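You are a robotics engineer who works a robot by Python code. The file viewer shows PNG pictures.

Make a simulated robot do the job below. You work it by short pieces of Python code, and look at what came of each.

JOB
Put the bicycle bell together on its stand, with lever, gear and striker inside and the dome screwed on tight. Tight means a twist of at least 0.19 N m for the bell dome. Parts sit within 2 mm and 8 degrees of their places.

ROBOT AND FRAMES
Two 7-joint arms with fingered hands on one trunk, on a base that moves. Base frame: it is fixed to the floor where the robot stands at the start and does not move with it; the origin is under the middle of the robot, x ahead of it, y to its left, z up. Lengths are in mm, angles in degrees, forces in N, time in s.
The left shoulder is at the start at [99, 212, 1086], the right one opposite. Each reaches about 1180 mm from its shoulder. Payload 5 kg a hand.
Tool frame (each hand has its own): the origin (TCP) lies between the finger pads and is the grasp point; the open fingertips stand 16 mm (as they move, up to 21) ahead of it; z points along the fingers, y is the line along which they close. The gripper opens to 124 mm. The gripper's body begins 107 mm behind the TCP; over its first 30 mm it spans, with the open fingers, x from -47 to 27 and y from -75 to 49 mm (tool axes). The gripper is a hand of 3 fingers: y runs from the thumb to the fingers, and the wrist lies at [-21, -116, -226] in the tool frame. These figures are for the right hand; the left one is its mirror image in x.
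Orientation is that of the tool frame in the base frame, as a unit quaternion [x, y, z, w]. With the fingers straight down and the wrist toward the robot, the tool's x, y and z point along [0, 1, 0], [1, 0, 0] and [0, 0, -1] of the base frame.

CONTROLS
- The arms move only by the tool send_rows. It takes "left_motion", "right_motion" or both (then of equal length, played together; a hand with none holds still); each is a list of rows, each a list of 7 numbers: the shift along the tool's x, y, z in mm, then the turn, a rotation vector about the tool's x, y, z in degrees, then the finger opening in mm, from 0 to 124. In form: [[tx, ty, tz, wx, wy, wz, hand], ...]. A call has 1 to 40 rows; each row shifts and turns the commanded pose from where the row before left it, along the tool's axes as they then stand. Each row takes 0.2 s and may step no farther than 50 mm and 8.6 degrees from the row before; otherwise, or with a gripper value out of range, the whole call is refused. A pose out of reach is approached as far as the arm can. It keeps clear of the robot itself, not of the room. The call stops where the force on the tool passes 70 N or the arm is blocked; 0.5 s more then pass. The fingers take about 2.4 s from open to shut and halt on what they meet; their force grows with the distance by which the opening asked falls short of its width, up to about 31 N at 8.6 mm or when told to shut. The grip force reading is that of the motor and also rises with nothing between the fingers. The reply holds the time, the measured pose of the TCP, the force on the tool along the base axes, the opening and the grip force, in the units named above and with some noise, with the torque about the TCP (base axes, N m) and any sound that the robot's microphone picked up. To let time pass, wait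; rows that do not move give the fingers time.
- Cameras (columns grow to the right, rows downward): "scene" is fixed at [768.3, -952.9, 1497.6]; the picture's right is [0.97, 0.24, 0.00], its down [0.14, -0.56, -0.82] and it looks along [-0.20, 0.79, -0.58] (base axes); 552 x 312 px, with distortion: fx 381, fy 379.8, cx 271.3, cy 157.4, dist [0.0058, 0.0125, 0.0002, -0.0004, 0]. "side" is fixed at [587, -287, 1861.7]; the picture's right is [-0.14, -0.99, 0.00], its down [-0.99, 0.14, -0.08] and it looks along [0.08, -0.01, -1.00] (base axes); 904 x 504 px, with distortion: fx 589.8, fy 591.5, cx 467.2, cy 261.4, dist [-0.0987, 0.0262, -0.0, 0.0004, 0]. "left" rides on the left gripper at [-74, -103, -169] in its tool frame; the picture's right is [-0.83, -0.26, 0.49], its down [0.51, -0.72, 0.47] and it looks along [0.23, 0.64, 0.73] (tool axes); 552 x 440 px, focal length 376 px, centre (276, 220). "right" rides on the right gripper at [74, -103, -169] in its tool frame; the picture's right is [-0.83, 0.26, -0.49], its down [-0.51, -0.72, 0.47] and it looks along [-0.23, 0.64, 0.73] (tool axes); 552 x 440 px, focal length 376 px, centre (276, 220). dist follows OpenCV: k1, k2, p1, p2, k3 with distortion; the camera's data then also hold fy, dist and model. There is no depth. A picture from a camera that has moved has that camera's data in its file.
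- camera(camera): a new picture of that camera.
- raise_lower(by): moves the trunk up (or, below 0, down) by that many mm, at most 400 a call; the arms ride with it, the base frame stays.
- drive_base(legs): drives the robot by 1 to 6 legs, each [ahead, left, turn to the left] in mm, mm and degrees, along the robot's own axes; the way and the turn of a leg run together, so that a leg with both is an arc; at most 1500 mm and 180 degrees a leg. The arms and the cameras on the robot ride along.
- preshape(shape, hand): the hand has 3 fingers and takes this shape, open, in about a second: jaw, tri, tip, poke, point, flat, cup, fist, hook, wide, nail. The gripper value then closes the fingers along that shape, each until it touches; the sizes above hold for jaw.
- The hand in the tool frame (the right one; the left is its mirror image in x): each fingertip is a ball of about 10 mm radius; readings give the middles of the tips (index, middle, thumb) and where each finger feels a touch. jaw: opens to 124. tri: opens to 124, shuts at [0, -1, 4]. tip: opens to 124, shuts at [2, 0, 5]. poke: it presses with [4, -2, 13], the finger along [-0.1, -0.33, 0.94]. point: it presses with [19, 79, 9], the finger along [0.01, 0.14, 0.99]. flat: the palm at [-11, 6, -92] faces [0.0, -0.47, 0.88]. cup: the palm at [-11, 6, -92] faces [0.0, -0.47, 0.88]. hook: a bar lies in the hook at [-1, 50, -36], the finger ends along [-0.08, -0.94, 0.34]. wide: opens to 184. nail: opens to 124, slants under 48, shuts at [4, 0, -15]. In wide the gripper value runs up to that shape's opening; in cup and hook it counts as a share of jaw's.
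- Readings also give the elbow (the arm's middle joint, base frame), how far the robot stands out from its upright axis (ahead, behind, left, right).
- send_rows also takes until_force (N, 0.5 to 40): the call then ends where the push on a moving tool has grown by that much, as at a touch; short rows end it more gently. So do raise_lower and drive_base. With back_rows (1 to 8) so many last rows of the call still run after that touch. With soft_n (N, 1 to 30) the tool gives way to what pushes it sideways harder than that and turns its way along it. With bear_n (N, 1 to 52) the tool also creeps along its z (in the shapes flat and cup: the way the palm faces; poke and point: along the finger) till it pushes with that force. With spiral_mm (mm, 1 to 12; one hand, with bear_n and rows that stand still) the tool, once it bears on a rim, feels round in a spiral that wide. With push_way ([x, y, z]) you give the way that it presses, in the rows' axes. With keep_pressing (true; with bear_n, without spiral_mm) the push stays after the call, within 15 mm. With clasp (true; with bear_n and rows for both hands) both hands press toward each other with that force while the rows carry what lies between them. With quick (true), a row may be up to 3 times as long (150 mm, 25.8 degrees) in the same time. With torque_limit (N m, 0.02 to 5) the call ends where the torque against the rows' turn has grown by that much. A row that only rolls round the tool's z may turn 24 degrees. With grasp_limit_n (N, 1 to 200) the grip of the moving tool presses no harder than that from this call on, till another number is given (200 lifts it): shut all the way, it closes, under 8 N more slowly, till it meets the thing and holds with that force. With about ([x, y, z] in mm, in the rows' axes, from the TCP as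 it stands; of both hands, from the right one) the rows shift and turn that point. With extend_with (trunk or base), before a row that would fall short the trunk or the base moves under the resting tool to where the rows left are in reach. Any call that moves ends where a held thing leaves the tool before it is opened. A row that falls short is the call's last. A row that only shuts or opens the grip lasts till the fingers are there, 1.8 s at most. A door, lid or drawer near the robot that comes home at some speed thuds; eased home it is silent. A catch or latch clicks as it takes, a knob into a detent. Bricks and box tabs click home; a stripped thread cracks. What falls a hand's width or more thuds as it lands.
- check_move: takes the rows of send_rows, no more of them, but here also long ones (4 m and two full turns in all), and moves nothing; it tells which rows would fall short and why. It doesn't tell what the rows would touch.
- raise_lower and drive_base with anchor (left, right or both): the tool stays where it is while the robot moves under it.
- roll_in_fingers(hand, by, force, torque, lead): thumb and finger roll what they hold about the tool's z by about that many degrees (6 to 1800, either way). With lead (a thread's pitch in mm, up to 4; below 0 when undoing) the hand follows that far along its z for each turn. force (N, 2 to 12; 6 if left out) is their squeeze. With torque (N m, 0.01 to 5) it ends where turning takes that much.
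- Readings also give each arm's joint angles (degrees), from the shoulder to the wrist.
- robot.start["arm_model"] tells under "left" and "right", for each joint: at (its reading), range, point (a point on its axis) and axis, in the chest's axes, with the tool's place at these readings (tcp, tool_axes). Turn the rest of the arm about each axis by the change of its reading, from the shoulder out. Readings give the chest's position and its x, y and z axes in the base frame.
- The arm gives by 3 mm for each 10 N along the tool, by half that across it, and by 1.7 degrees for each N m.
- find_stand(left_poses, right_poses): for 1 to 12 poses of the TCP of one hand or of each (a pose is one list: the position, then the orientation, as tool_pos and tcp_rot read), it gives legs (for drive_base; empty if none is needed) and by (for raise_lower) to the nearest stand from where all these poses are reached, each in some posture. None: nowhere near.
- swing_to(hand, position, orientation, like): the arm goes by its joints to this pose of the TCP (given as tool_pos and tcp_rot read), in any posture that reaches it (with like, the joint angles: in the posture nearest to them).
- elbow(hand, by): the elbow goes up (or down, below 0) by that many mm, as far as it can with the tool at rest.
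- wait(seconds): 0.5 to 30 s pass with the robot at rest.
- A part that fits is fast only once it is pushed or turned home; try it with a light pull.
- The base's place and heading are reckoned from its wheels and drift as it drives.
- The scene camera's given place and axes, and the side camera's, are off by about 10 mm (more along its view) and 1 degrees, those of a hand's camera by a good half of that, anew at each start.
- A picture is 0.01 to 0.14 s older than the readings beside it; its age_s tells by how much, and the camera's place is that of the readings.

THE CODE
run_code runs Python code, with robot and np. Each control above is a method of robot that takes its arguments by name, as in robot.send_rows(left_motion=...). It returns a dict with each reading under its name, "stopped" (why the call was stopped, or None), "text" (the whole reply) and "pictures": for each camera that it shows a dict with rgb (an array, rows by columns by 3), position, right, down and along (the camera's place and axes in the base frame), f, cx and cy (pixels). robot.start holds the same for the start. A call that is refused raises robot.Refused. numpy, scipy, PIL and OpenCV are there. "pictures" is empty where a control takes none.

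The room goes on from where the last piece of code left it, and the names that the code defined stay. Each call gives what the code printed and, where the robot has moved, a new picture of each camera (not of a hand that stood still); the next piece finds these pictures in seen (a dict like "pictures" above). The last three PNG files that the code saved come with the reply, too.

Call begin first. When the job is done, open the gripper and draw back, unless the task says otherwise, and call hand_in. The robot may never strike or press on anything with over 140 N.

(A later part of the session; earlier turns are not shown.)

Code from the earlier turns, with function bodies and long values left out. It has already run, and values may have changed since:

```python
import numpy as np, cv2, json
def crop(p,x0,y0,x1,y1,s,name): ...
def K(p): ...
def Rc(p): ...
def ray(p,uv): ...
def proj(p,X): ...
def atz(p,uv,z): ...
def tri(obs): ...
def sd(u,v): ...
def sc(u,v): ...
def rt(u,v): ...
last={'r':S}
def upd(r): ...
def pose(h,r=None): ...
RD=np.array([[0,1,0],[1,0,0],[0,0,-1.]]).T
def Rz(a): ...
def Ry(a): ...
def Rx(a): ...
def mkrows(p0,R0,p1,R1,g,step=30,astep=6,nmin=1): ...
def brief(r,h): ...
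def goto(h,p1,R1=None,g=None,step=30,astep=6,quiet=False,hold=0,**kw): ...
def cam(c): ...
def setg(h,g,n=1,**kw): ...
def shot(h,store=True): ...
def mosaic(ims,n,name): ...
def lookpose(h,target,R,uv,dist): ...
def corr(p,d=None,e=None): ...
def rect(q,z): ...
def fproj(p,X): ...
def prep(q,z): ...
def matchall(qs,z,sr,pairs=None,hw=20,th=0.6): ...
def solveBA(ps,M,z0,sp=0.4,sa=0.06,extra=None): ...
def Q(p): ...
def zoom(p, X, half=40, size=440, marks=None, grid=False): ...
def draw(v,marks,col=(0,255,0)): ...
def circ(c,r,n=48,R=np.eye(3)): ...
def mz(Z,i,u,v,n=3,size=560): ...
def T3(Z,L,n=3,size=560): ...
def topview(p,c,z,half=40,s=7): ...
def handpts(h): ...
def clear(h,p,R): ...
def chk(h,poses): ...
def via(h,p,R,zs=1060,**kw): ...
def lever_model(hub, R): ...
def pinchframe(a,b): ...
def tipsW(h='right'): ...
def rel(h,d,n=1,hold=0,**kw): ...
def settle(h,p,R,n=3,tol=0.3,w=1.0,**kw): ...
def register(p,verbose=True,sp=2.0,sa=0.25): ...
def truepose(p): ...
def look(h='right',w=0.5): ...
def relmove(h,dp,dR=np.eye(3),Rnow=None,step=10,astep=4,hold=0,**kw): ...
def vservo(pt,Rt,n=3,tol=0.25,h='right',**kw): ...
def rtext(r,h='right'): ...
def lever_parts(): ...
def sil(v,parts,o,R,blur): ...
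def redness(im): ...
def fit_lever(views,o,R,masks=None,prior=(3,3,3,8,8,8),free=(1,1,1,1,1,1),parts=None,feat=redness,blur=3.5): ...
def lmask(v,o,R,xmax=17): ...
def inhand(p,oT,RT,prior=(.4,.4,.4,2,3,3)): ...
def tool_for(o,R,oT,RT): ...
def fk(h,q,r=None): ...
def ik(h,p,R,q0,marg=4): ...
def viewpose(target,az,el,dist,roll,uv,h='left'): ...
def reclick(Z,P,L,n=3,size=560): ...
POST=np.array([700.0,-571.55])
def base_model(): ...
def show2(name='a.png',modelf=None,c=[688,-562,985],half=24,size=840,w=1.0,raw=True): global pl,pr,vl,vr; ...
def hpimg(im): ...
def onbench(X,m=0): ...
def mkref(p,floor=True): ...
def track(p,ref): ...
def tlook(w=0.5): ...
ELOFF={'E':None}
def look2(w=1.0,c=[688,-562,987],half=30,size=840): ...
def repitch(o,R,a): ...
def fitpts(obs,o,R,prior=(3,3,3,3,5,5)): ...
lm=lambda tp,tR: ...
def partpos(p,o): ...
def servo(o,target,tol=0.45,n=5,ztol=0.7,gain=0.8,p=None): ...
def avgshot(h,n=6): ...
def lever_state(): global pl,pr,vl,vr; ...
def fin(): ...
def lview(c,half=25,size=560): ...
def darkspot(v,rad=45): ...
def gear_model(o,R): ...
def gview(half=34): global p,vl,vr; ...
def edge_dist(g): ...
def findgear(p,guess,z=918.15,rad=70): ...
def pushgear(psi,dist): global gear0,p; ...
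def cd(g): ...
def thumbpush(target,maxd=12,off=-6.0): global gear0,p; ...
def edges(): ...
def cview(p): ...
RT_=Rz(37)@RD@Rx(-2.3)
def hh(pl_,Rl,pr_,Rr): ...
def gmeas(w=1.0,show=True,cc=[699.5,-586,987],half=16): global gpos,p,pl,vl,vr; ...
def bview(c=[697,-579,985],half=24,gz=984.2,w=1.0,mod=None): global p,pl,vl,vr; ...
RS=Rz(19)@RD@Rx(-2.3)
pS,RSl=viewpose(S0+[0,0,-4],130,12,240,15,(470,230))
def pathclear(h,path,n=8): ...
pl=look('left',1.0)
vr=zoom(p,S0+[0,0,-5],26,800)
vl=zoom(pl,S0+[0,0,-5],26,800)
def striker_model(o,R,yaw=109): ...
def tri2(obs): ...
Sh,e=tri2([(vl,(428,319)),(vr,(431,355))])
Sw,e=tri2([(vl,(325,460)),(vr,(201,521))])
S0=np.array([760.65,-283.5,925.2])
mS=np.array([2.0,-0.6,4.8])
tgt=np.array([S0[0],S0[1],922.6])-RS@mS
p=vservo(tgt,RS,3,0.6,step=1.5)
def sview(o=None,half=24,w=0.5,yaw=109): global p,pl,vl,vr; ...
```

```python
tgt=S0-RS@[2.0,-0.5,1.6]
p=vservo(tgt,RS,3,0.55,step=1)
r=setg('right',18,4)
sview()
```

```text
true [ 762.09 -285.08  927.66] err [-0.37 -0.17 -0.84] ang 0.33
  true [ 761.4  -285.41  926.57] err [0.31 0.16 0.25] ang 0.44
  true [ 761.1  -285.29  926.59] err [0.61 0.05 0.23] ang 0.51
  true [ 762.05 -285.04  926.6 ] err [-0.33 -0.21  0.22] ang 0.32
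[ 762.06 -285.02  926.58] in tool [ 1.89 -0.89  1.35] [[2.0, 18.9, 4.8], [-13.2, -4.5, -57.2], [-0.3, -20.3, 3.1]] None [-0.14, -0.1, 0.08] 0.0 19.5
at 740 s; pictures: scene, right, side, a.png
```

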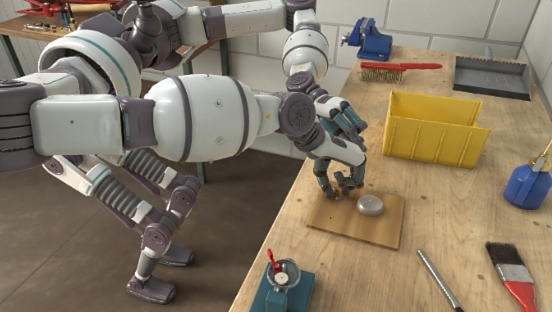

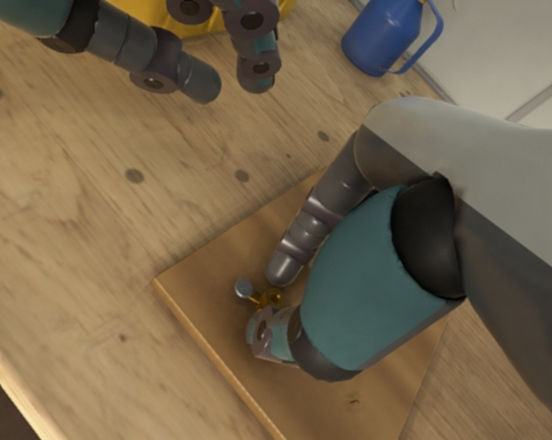

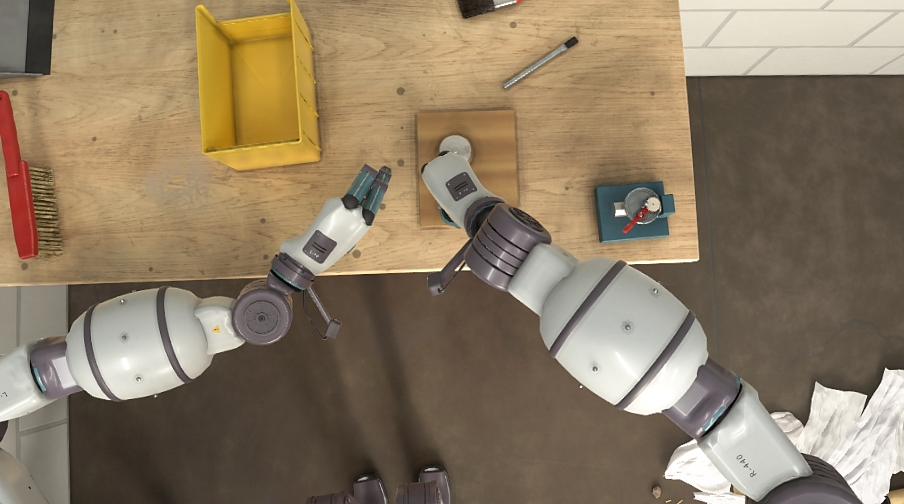

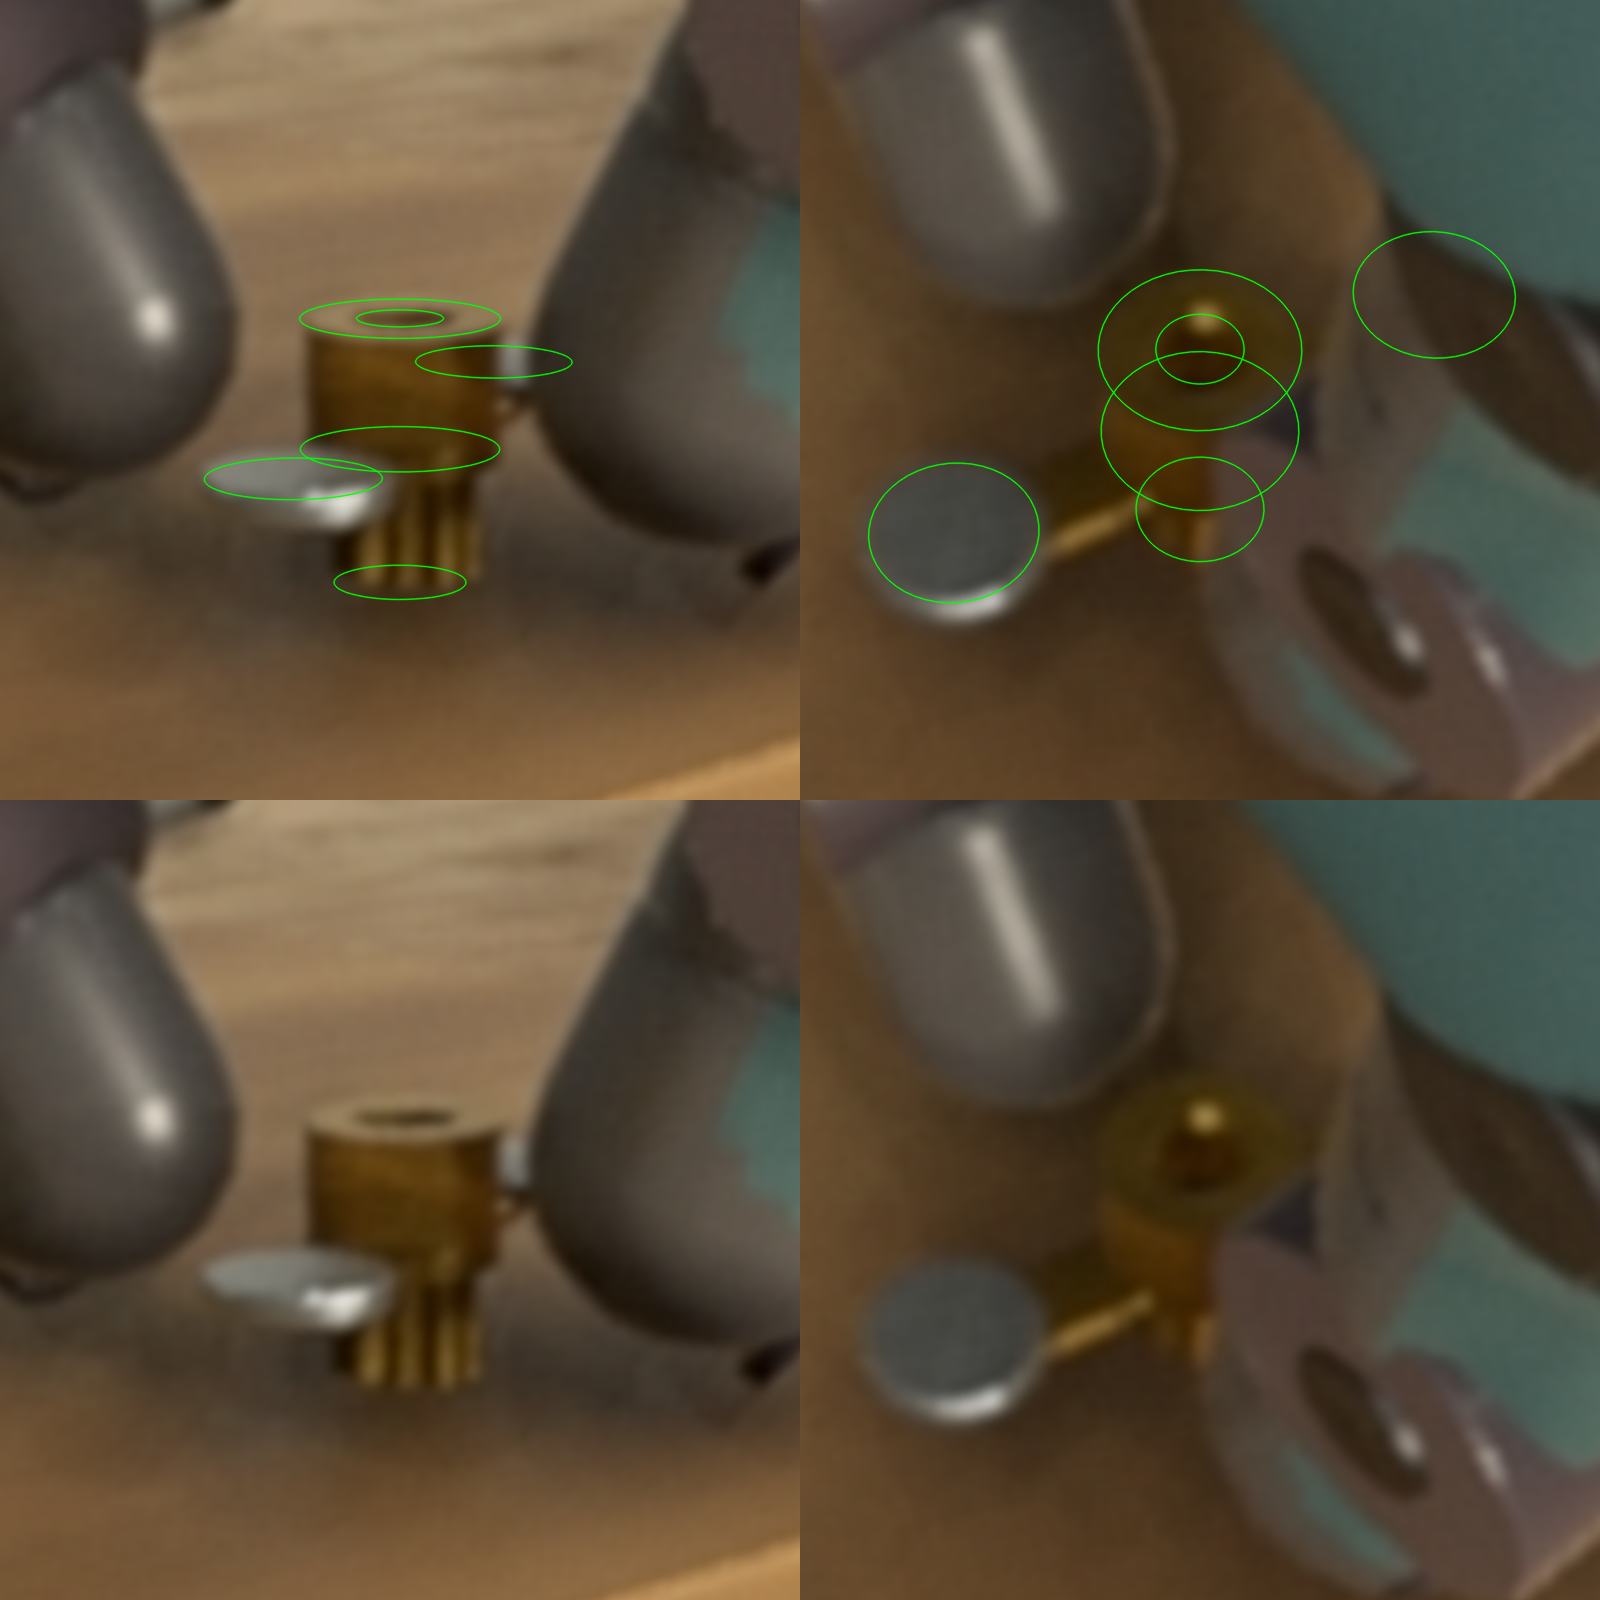

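```python
tgt=S0-RS@[1.5,0.0,1.3]
p=vservo(tgt,RS,4,0.5,step=1)
r=setg('right',0,8,grasp_limit_n=4); print(rtext(r))
sview()
```

```text
true [ 762.05 -285.    926.59] err [-0.96  0.06 -0.09] ang 0.32
  true [ 760.84 -284.57  926.48] err [ 0.25 -0.36  0.02] ang 0.43
  true [ 760.77 -284.4   926.48] err [ 0.32 -0.53  0.02] ang 0.34
  true [ 761.54 -284.2   926.41] err [-0.45 -0.74  0.09] ang 0.32
  true [ 760.85 -285.61  926.5 ] err [0.24 0.68 0.  ] ang 0.55
t: 749.5
right_tool_pos: [760.3, -286.7, 927.2]
right_tcp_rot: [0.577, 0.817, 0.013, 0.013]
right_wrist_force: [-0.4, 0.3, -0.6]
right_mean force: [0.08, -0.07, 0.17]
right_wrist_torque: [0.01, -0.01, -0.01]
right_grip_width: 9.4
right_grip_force: 3.5
right_shape: tip
right_fingertips: [[2.5, 13.9, 5.1], [-12.4, -3.4, -66.0], [0.0, -13.0, 2.4]]
right_touch: [[0.9, 5.5, 4.6], -, [3.5, -5.6, 3.5]]
right_joint angles: [-12.7, 119.2, 47.3, 112.6, 83.7, -43.6, 34.7]
right_elbow: [311.1, -613.6, 1231.4]
right joints allow a turn about the tool's z of: [140.0, -190.0]
None
[ 760.88 -285.59  926.42] in tool [2.05 0.43 1.23] [[2.5, 13.9, 5.1], [-12.4, -3.4, -66.0], [0.0, -13.0, 2.4]] [[1.2, 5.6, 5.6], None, [3.5, -6.3, 3.8]] [0.32, -0.06, -0.12] 3.4 9.4
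at 751 s; pictures: scene, right, side, a.png
```

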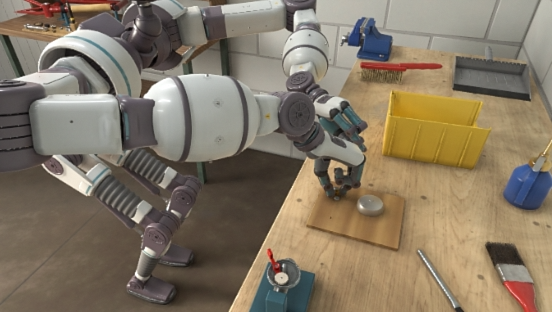

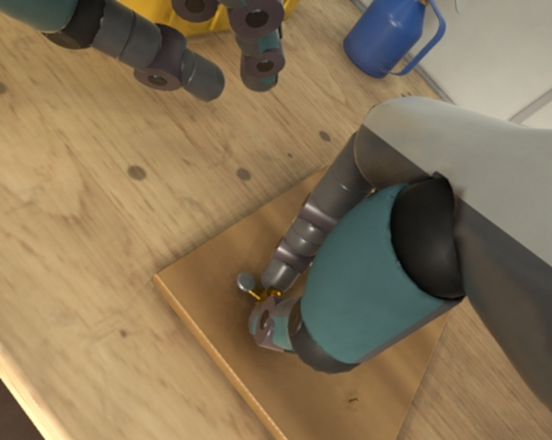

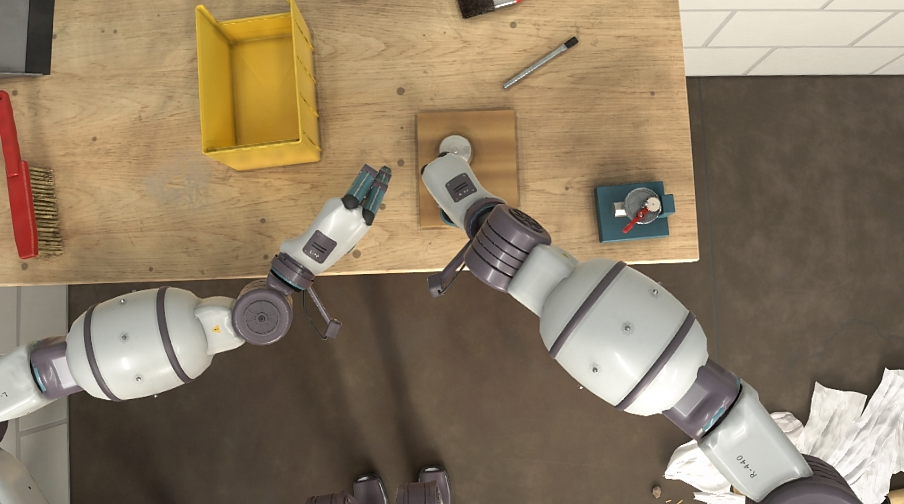

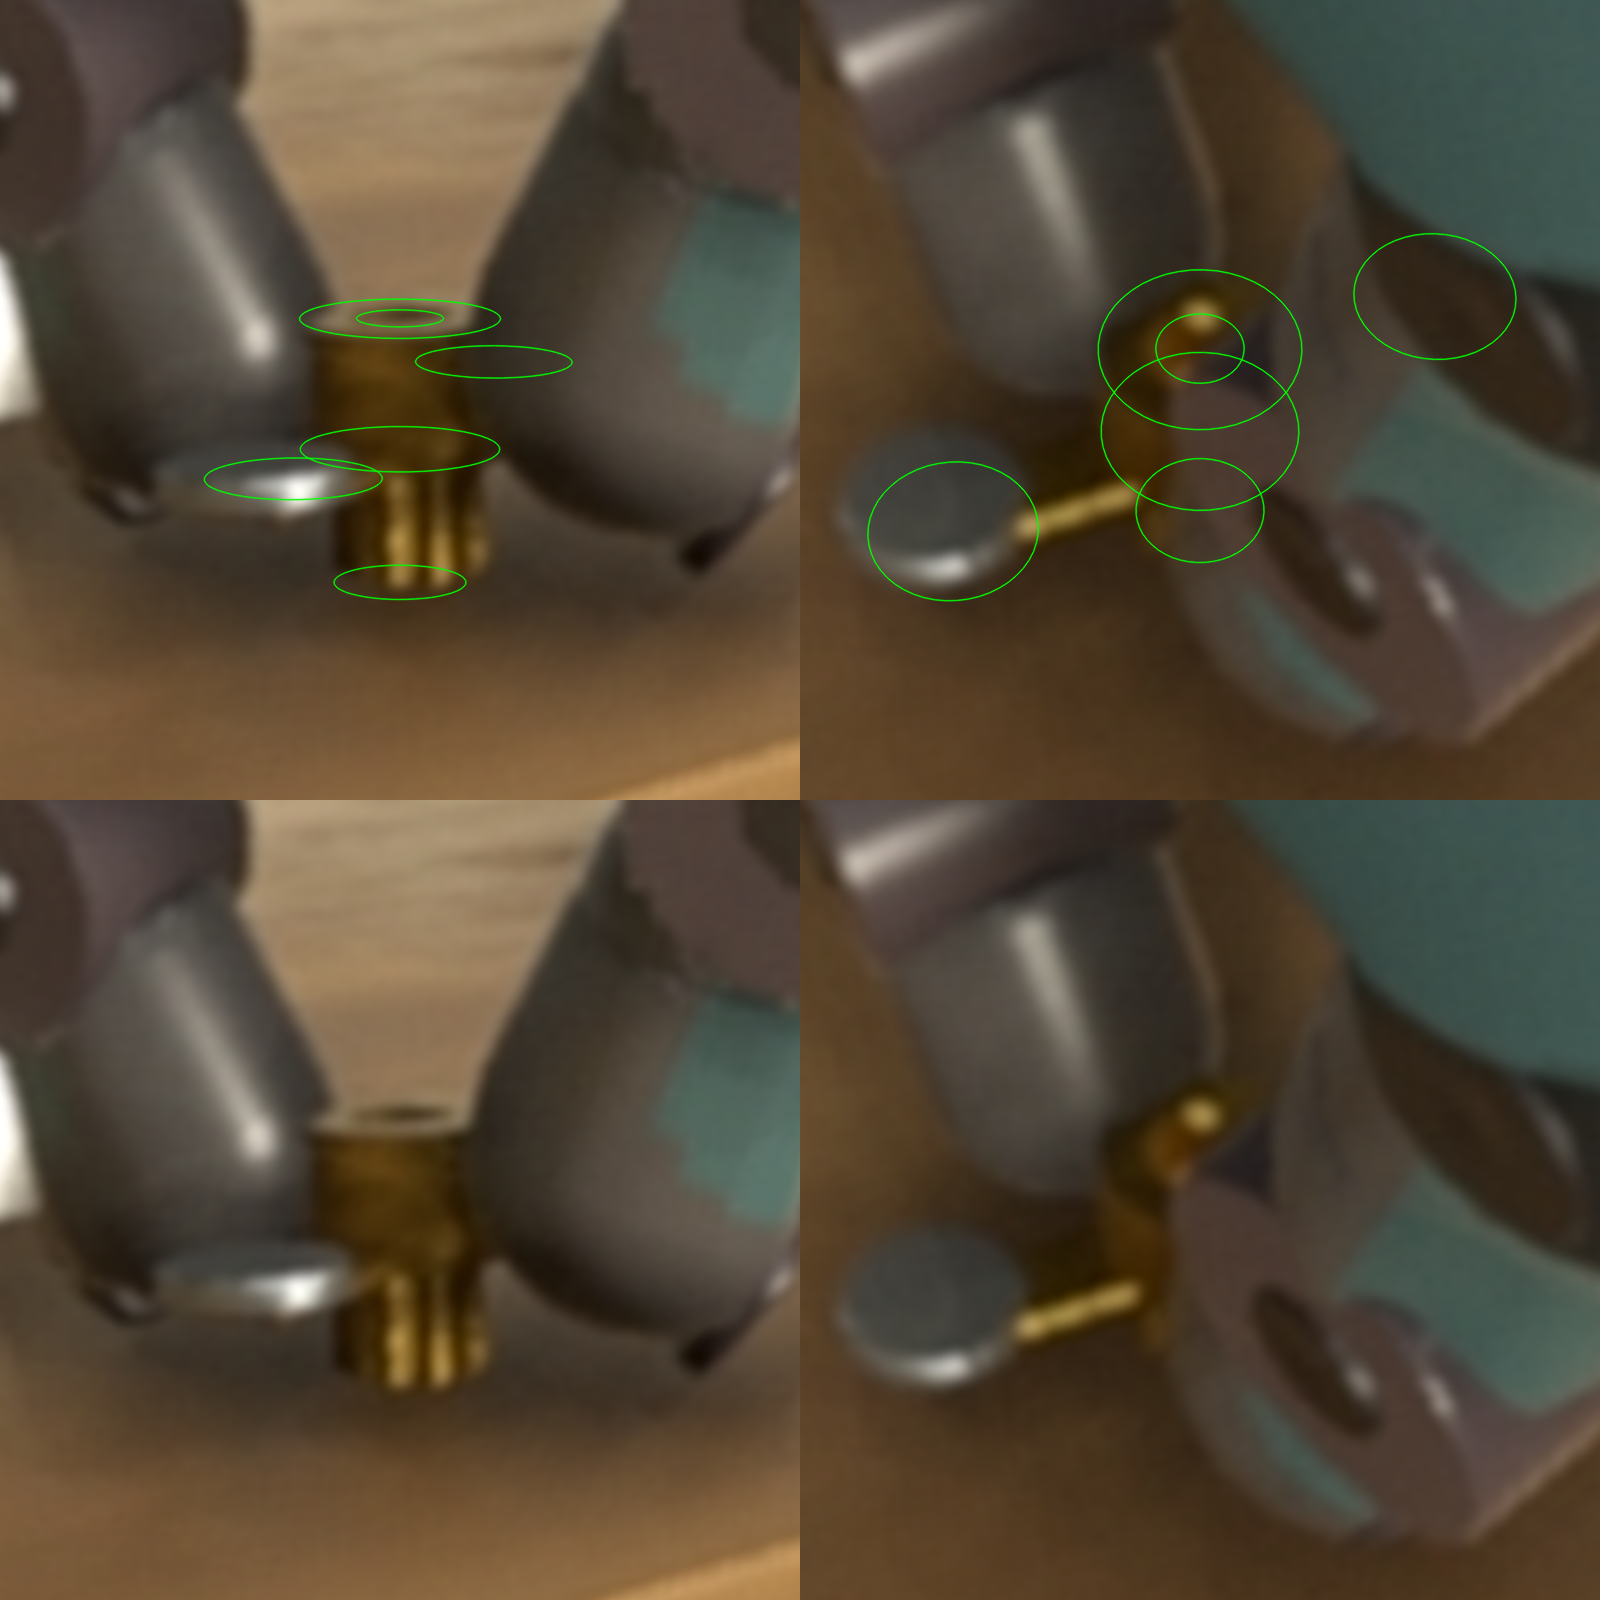

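```python
oS=np.array([2.05,0.43,1.23])
r=relmove('right',[0,0,6],step=2); print(r['stopped'])
ims=[]
for k in range(2):
    p=look('right',1.0 if k==0 else 4);tp,tR=p['T']
    c=tp+tR@oS
    vr=zoom(p,c+[0,0,-5],24,800);vl=lview(c+[0,0,-5],24,800)
    for v in(vr,vl):draw(v,striker_model(c,np.eye(3),100))
    ims+=[vl['rgb'],vr['rgb']]
    print(tp,p['tips'],last['r'].get('right_touch'),last['r']['right_grip_force'],p['w'])
mosaic(ims,2,'a.png')
```

```text
None
[ 761.27 -286.53  933.03] [[3.0, 14.1, 5.0], [-12.4, -3.4, -66.0], [0.0, -13.0, 2.4]] [[1.3, 5.5, 5.3], None, [3.2, -6.0, 3.8]] 4.4 9.3
[ 761.25 -286.55  933.08] [[3.0, 14.1, 5.0], [-12.4, -3.4, -66.0], [0.0, -13.0, 2.4]] [[1.5, 5.5, 4.4], None, [3.3, -6.6, 3.6]] 4.1 9.3
at 757 s; pictures: scene, right, side, a.png
```

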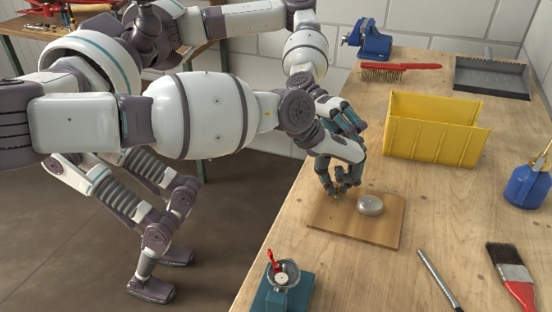

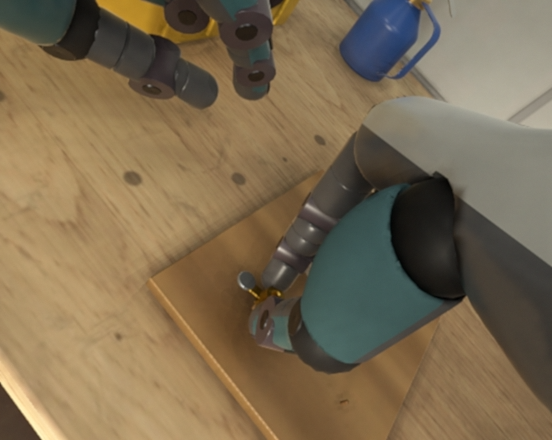

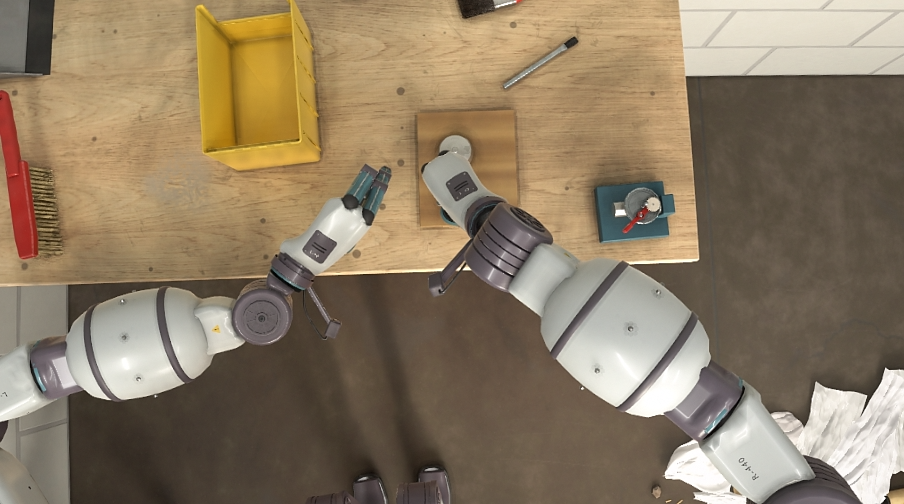

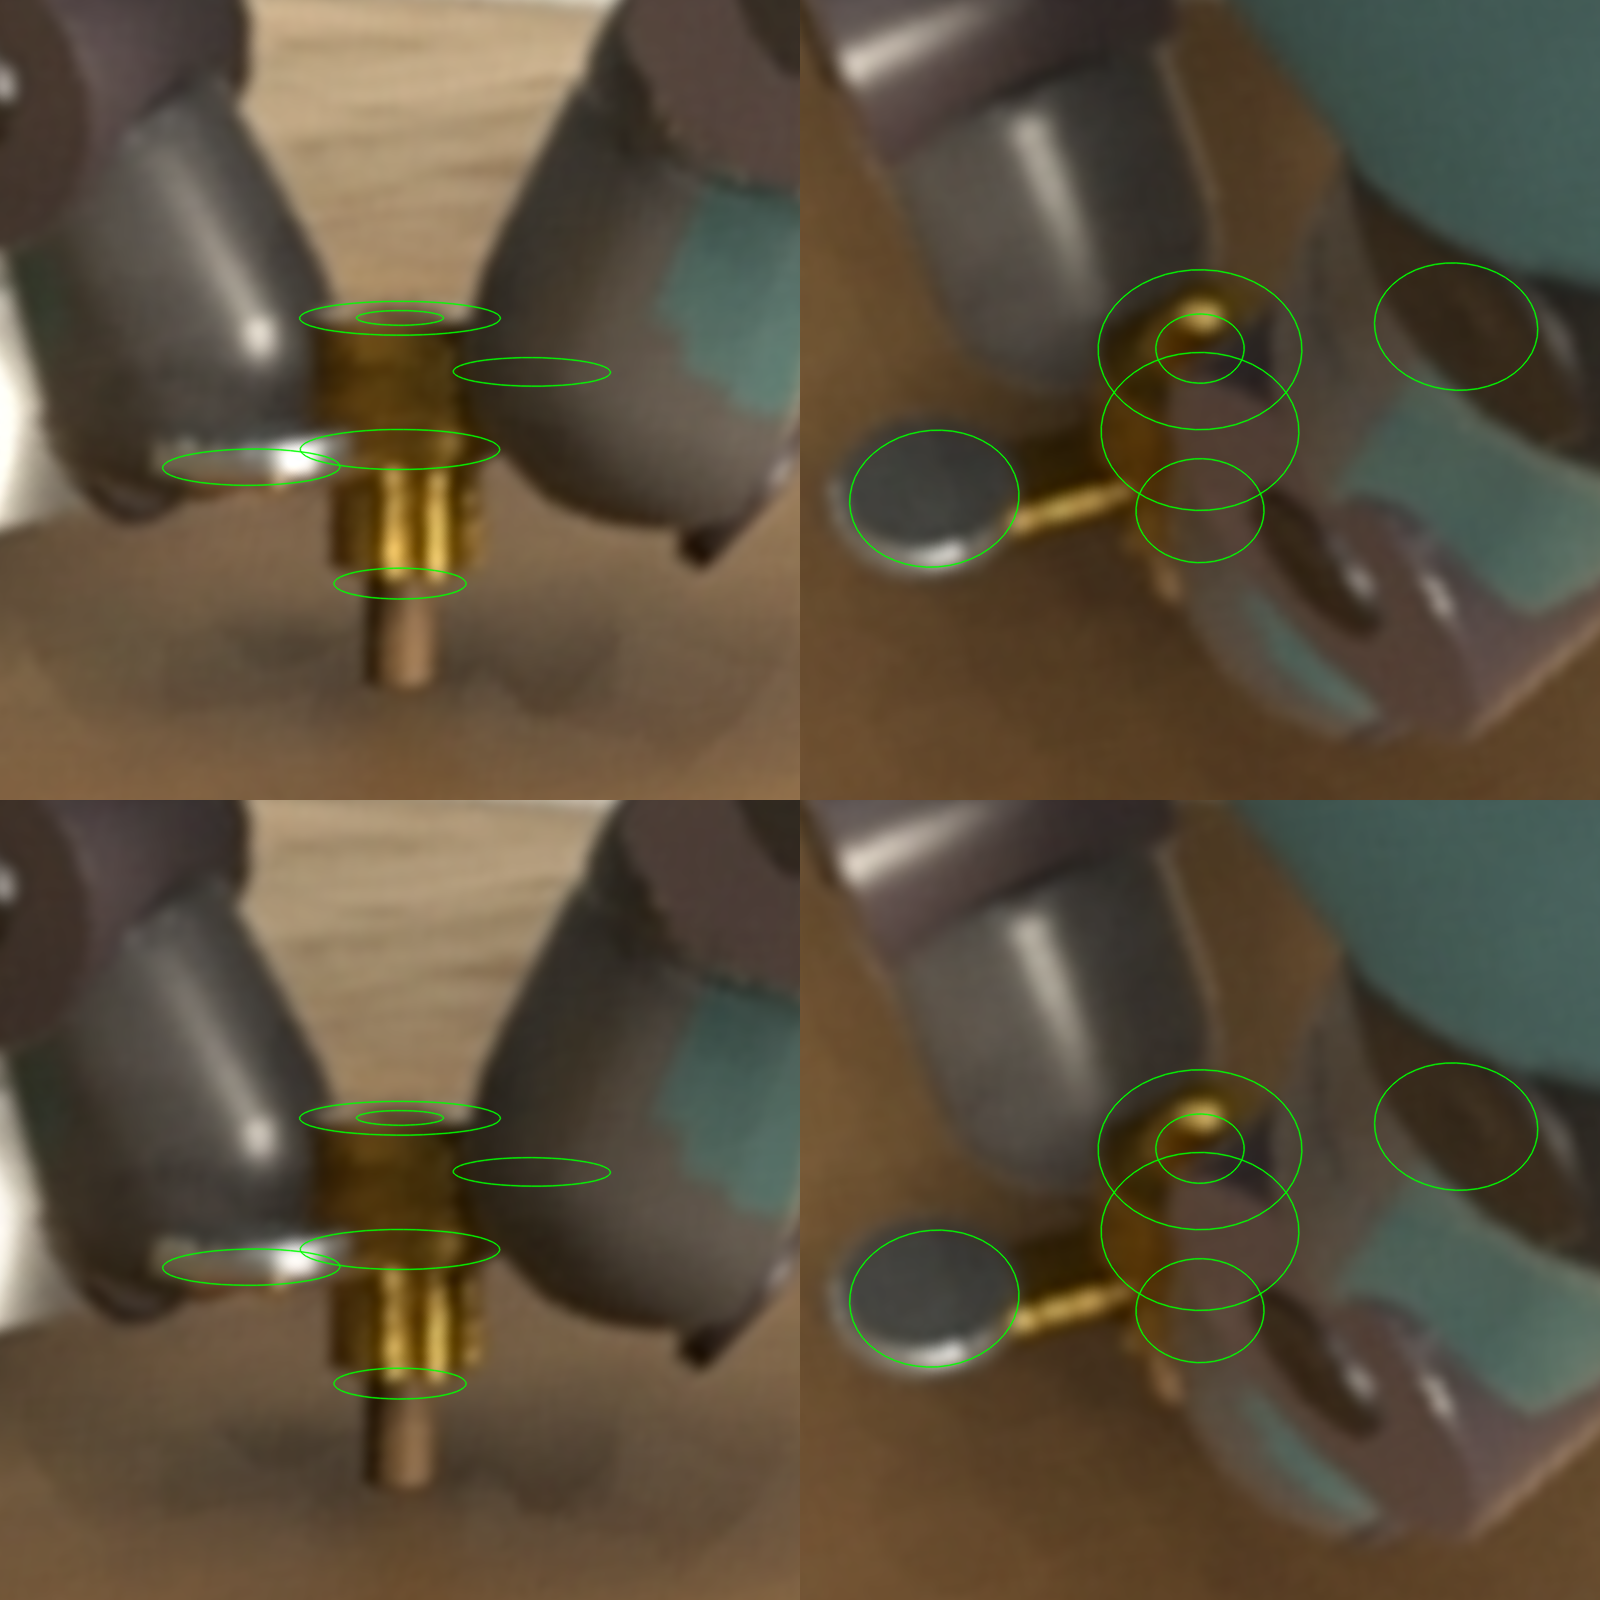

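```python
for zt in (937,941,948):
    tp,tR=p['T'];d=np.array([760.9,-285.6,zt])-tp
    r=relmove('right',d,Rnow=tR,step=1.5);p=look('right',1.0);print(r['stopped'],p['T'][0],last['r']['right_mean force'])
    if r['stopped']:break
tp,tR=p['T'];sview(tp+tR@oS,yaw=100,half=26)
```

```text
None [ 761.31 -286.52  936.97] [0.05, -0.15, -0.06]
None [ 759.68 -285.65  940.25] [-0.05, 0.09, 0.2]
None [ 761.35 -285.13  948.43] [0.31, -0.15, -0.3]
[ 761.39 -285.12  948.35] in tool [2.05 0.39 1.15] [[2.8, 12.8, 4.9], [-12.4, -3.4, -66.0], [0.0, -13.0, 2.4]] [[1.0, 6.4, 4.7], None, [2.2, -5.9, 3.9]] [-0.47, -0.24, 0.18] 4.6 9.3
at 765 s; pictures: scene, right, side, a.png
```

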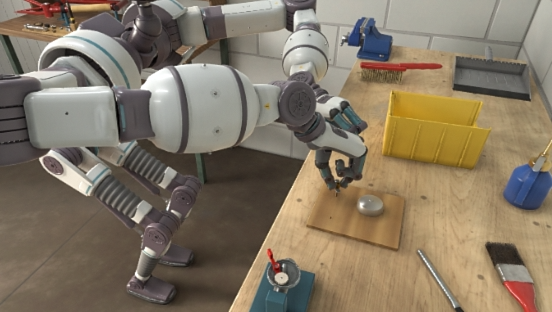

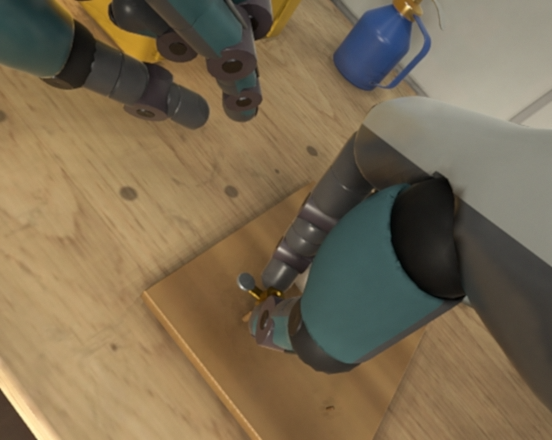

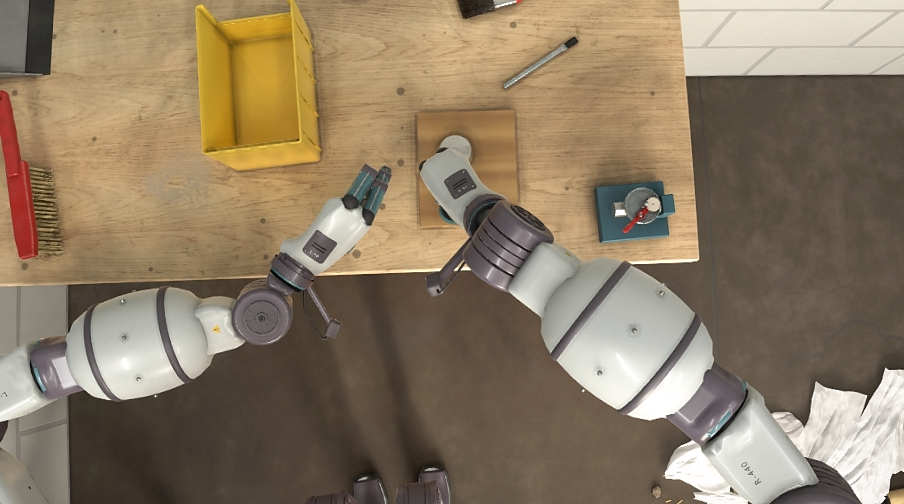

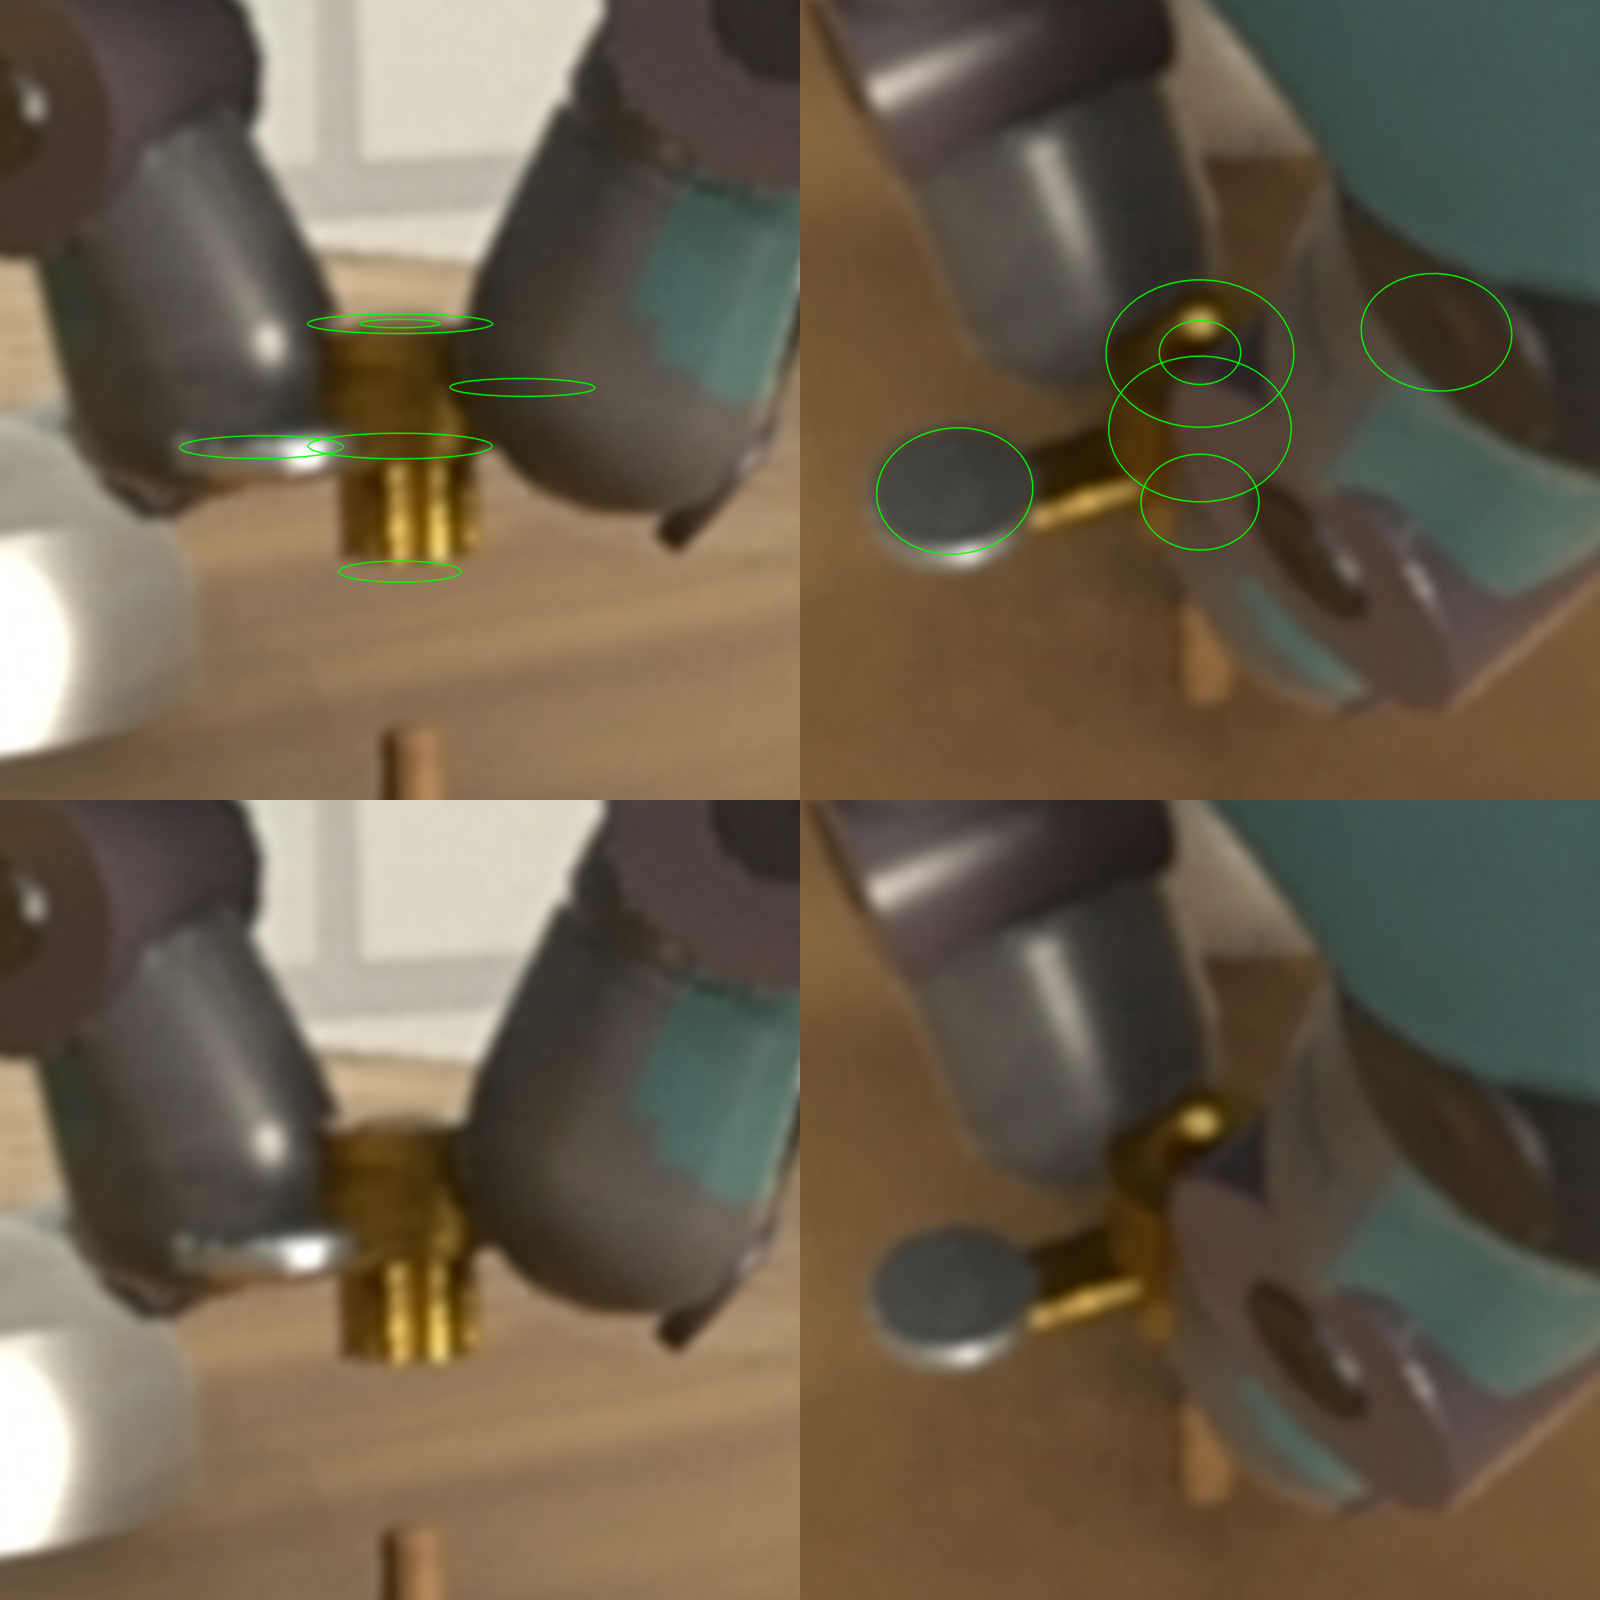

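```python
RS2=Rz(25)@RD@Rx(-2.3)
pW2,RW2=viewpose([700,-571.4,997],115,9,200,-15,(470,230))
print(pW2,clear('left',pW2,RW2),[hh(pW2,RW2,np.array([701,-573,z]),RS2) for z in (995,1020,1040)])
r=goto('right',[761,-287,1045],RS,step=15)
if not r['stopped']: r=goto('right',[701,-573,1045],RS2,step=25)
path=[(np.array([770,-250,1030.]),RSl),(pW2+[10,50,30],RW2),(pW2,RW2)]
print(chk('left',path),pathclear('left',path))
```

```text
[ 783.49 -504.21  996.79] (52.3, 6, 3) [49.334583818260256, 55.95824188969998, 60.659013187825735]
right t 766.4 pos [ 759.3 -288.4 1045.3] z [ 0.05  0.01 -1.  ] yaw 18.8 F [0.6, 1.1, -0.5] T [0.03, -0.03, 0.01] w 9.3 gf 4.1 stop None
right t 769.3 pos [ 703.3 -571.3 1041.2] z [ 0.03  0.02 -1.  ] yaw 25.0 F [-0.9, 0.0, -0.2] T [0.02, 0.0, 0.01] w 9.3 gf 4.4 stop None
every row is in reach
left fingertips at the last pose, as now bent (base frame): [[792.0, -516.0, 1004.0], [772.0, -456.0, 1023.0], [778.0, -502.0, 980.0]] [(46.8, 0, 5), (70.1, 3, 5), (52.3, 6, 3)]
at 769 s; pictures: scene, right, side
```

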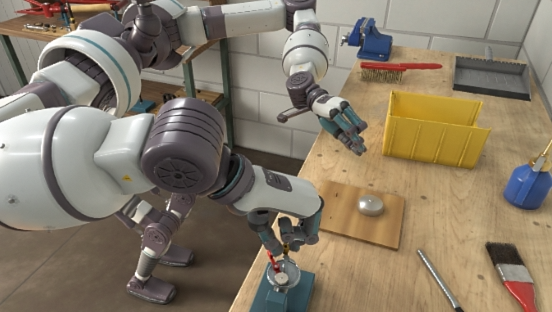

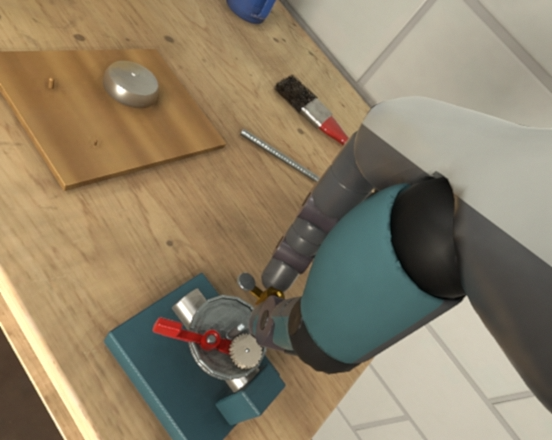

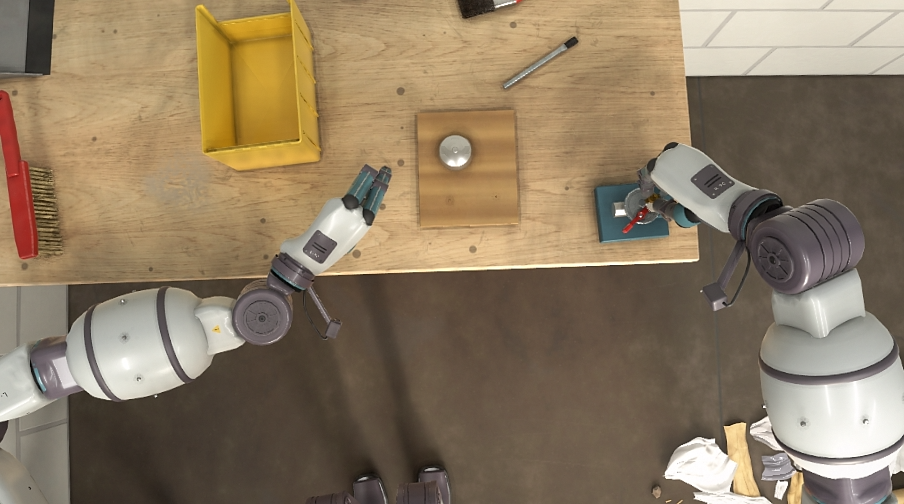

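```python
for pp,RR in path:
    r=goto('left',pp,RR,step=25)
    if r['stopped']:break
def striker_model(o,R,yaw=109):
    d=np.array([np.cos(np.radians(yaw)),np.sin(np.radians(yaw)),0])
    return [circ(o,6,R=R),circ(o,2.6,R=R),circ(o+R@[0,0,-8],6,R=R),circ(o+R@[0,0,-15.7],4.5,R=R),circ(o+R@(17.2*d+[0,0,-5.7]),5.4,R=R),circ(o+R@(-17.2*d+[0,0,-5.7]),5.4,R=R)]
p=look('right',0.5);tp,tR=p['T'];o=tp+tR@oS
r=relmove('right',np.array([700.1,-571.3,1021])-o,Rnow=tR,step=4)
pl=look('left',1.0);print(pl['E']);ELOFF['E']=pl['E']
def smeas(w=1.0,show=True,cz=1006,half=22,yaw=106):
    global p,pl,vr,vl,spos
    p=look('right',w);tp,tR=p['T'];spos=tp+tR@oS
    print('t',last['r']['t'],'tcp',tp,'hub top',spos,'err',np.array(POST[:2])-spos[:2],'foot-top %.2f'%(spos[2]-15.7-1000.5),'F',last['r']['right_mean force'],'w',p['w'])
    if show:
        pl=shot('left',False);pl['E']=ELOFF['E']
        vr=zoom(p,[POST[0],POST[1],cz],half+6,800);vl=zoom(pl,[POST[0],POST[1],cz],half,800)
        for v in(vr,vl):draw(v,striker_model(spos,np.eye(3),yaw));draw(v,base_model(),(255,255,0))
        mosaic([vl['rgb'],vr['rgb'],vl['raw'],vr['raw']],2,'a.png')
    return spos
s=smeas(0.5)
```

```text
left t 770.6 pos [ 771.4 -251.7 1032.1] z [ 0.7  -0.44 -0.56] yaw -65.8 F [0.5, 0.2, -0.7] T [0.03, -0.01, 0.01] w 8.7 gf 0.1 stop None
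left t 772.9 pos [ 795.  -453.3 1026.7] z [ 0.36 -0.72 -0.59] yaw -36.7 F [-0.5, -0.7, 0.4] T [0.02, 0.05, 0.01] w 8.7 gf 0.0 stop None
left t 774.1 pos [ 780.9 -504.8  996.3] z [ 0.36 -0.72 -0.59] yaw -36.9 F [0.2, -0.1, 0.5] T [0.05, 0.0, 0.01] w 8.7 gf 0.0 stop None
[-0.09  0.6   1.49 -0.04  0.12 -0.03]
t 777.6 tcp [ 700.15 -575.   1022.47] hub top [ 699.71 -572.93 1021.27] err [0.29 1.38] foot-top 5.07 F [-0.22, 0.36, 0.34] w 9.3
at 778 s; pictures: scene, right, left, side, a.png
```

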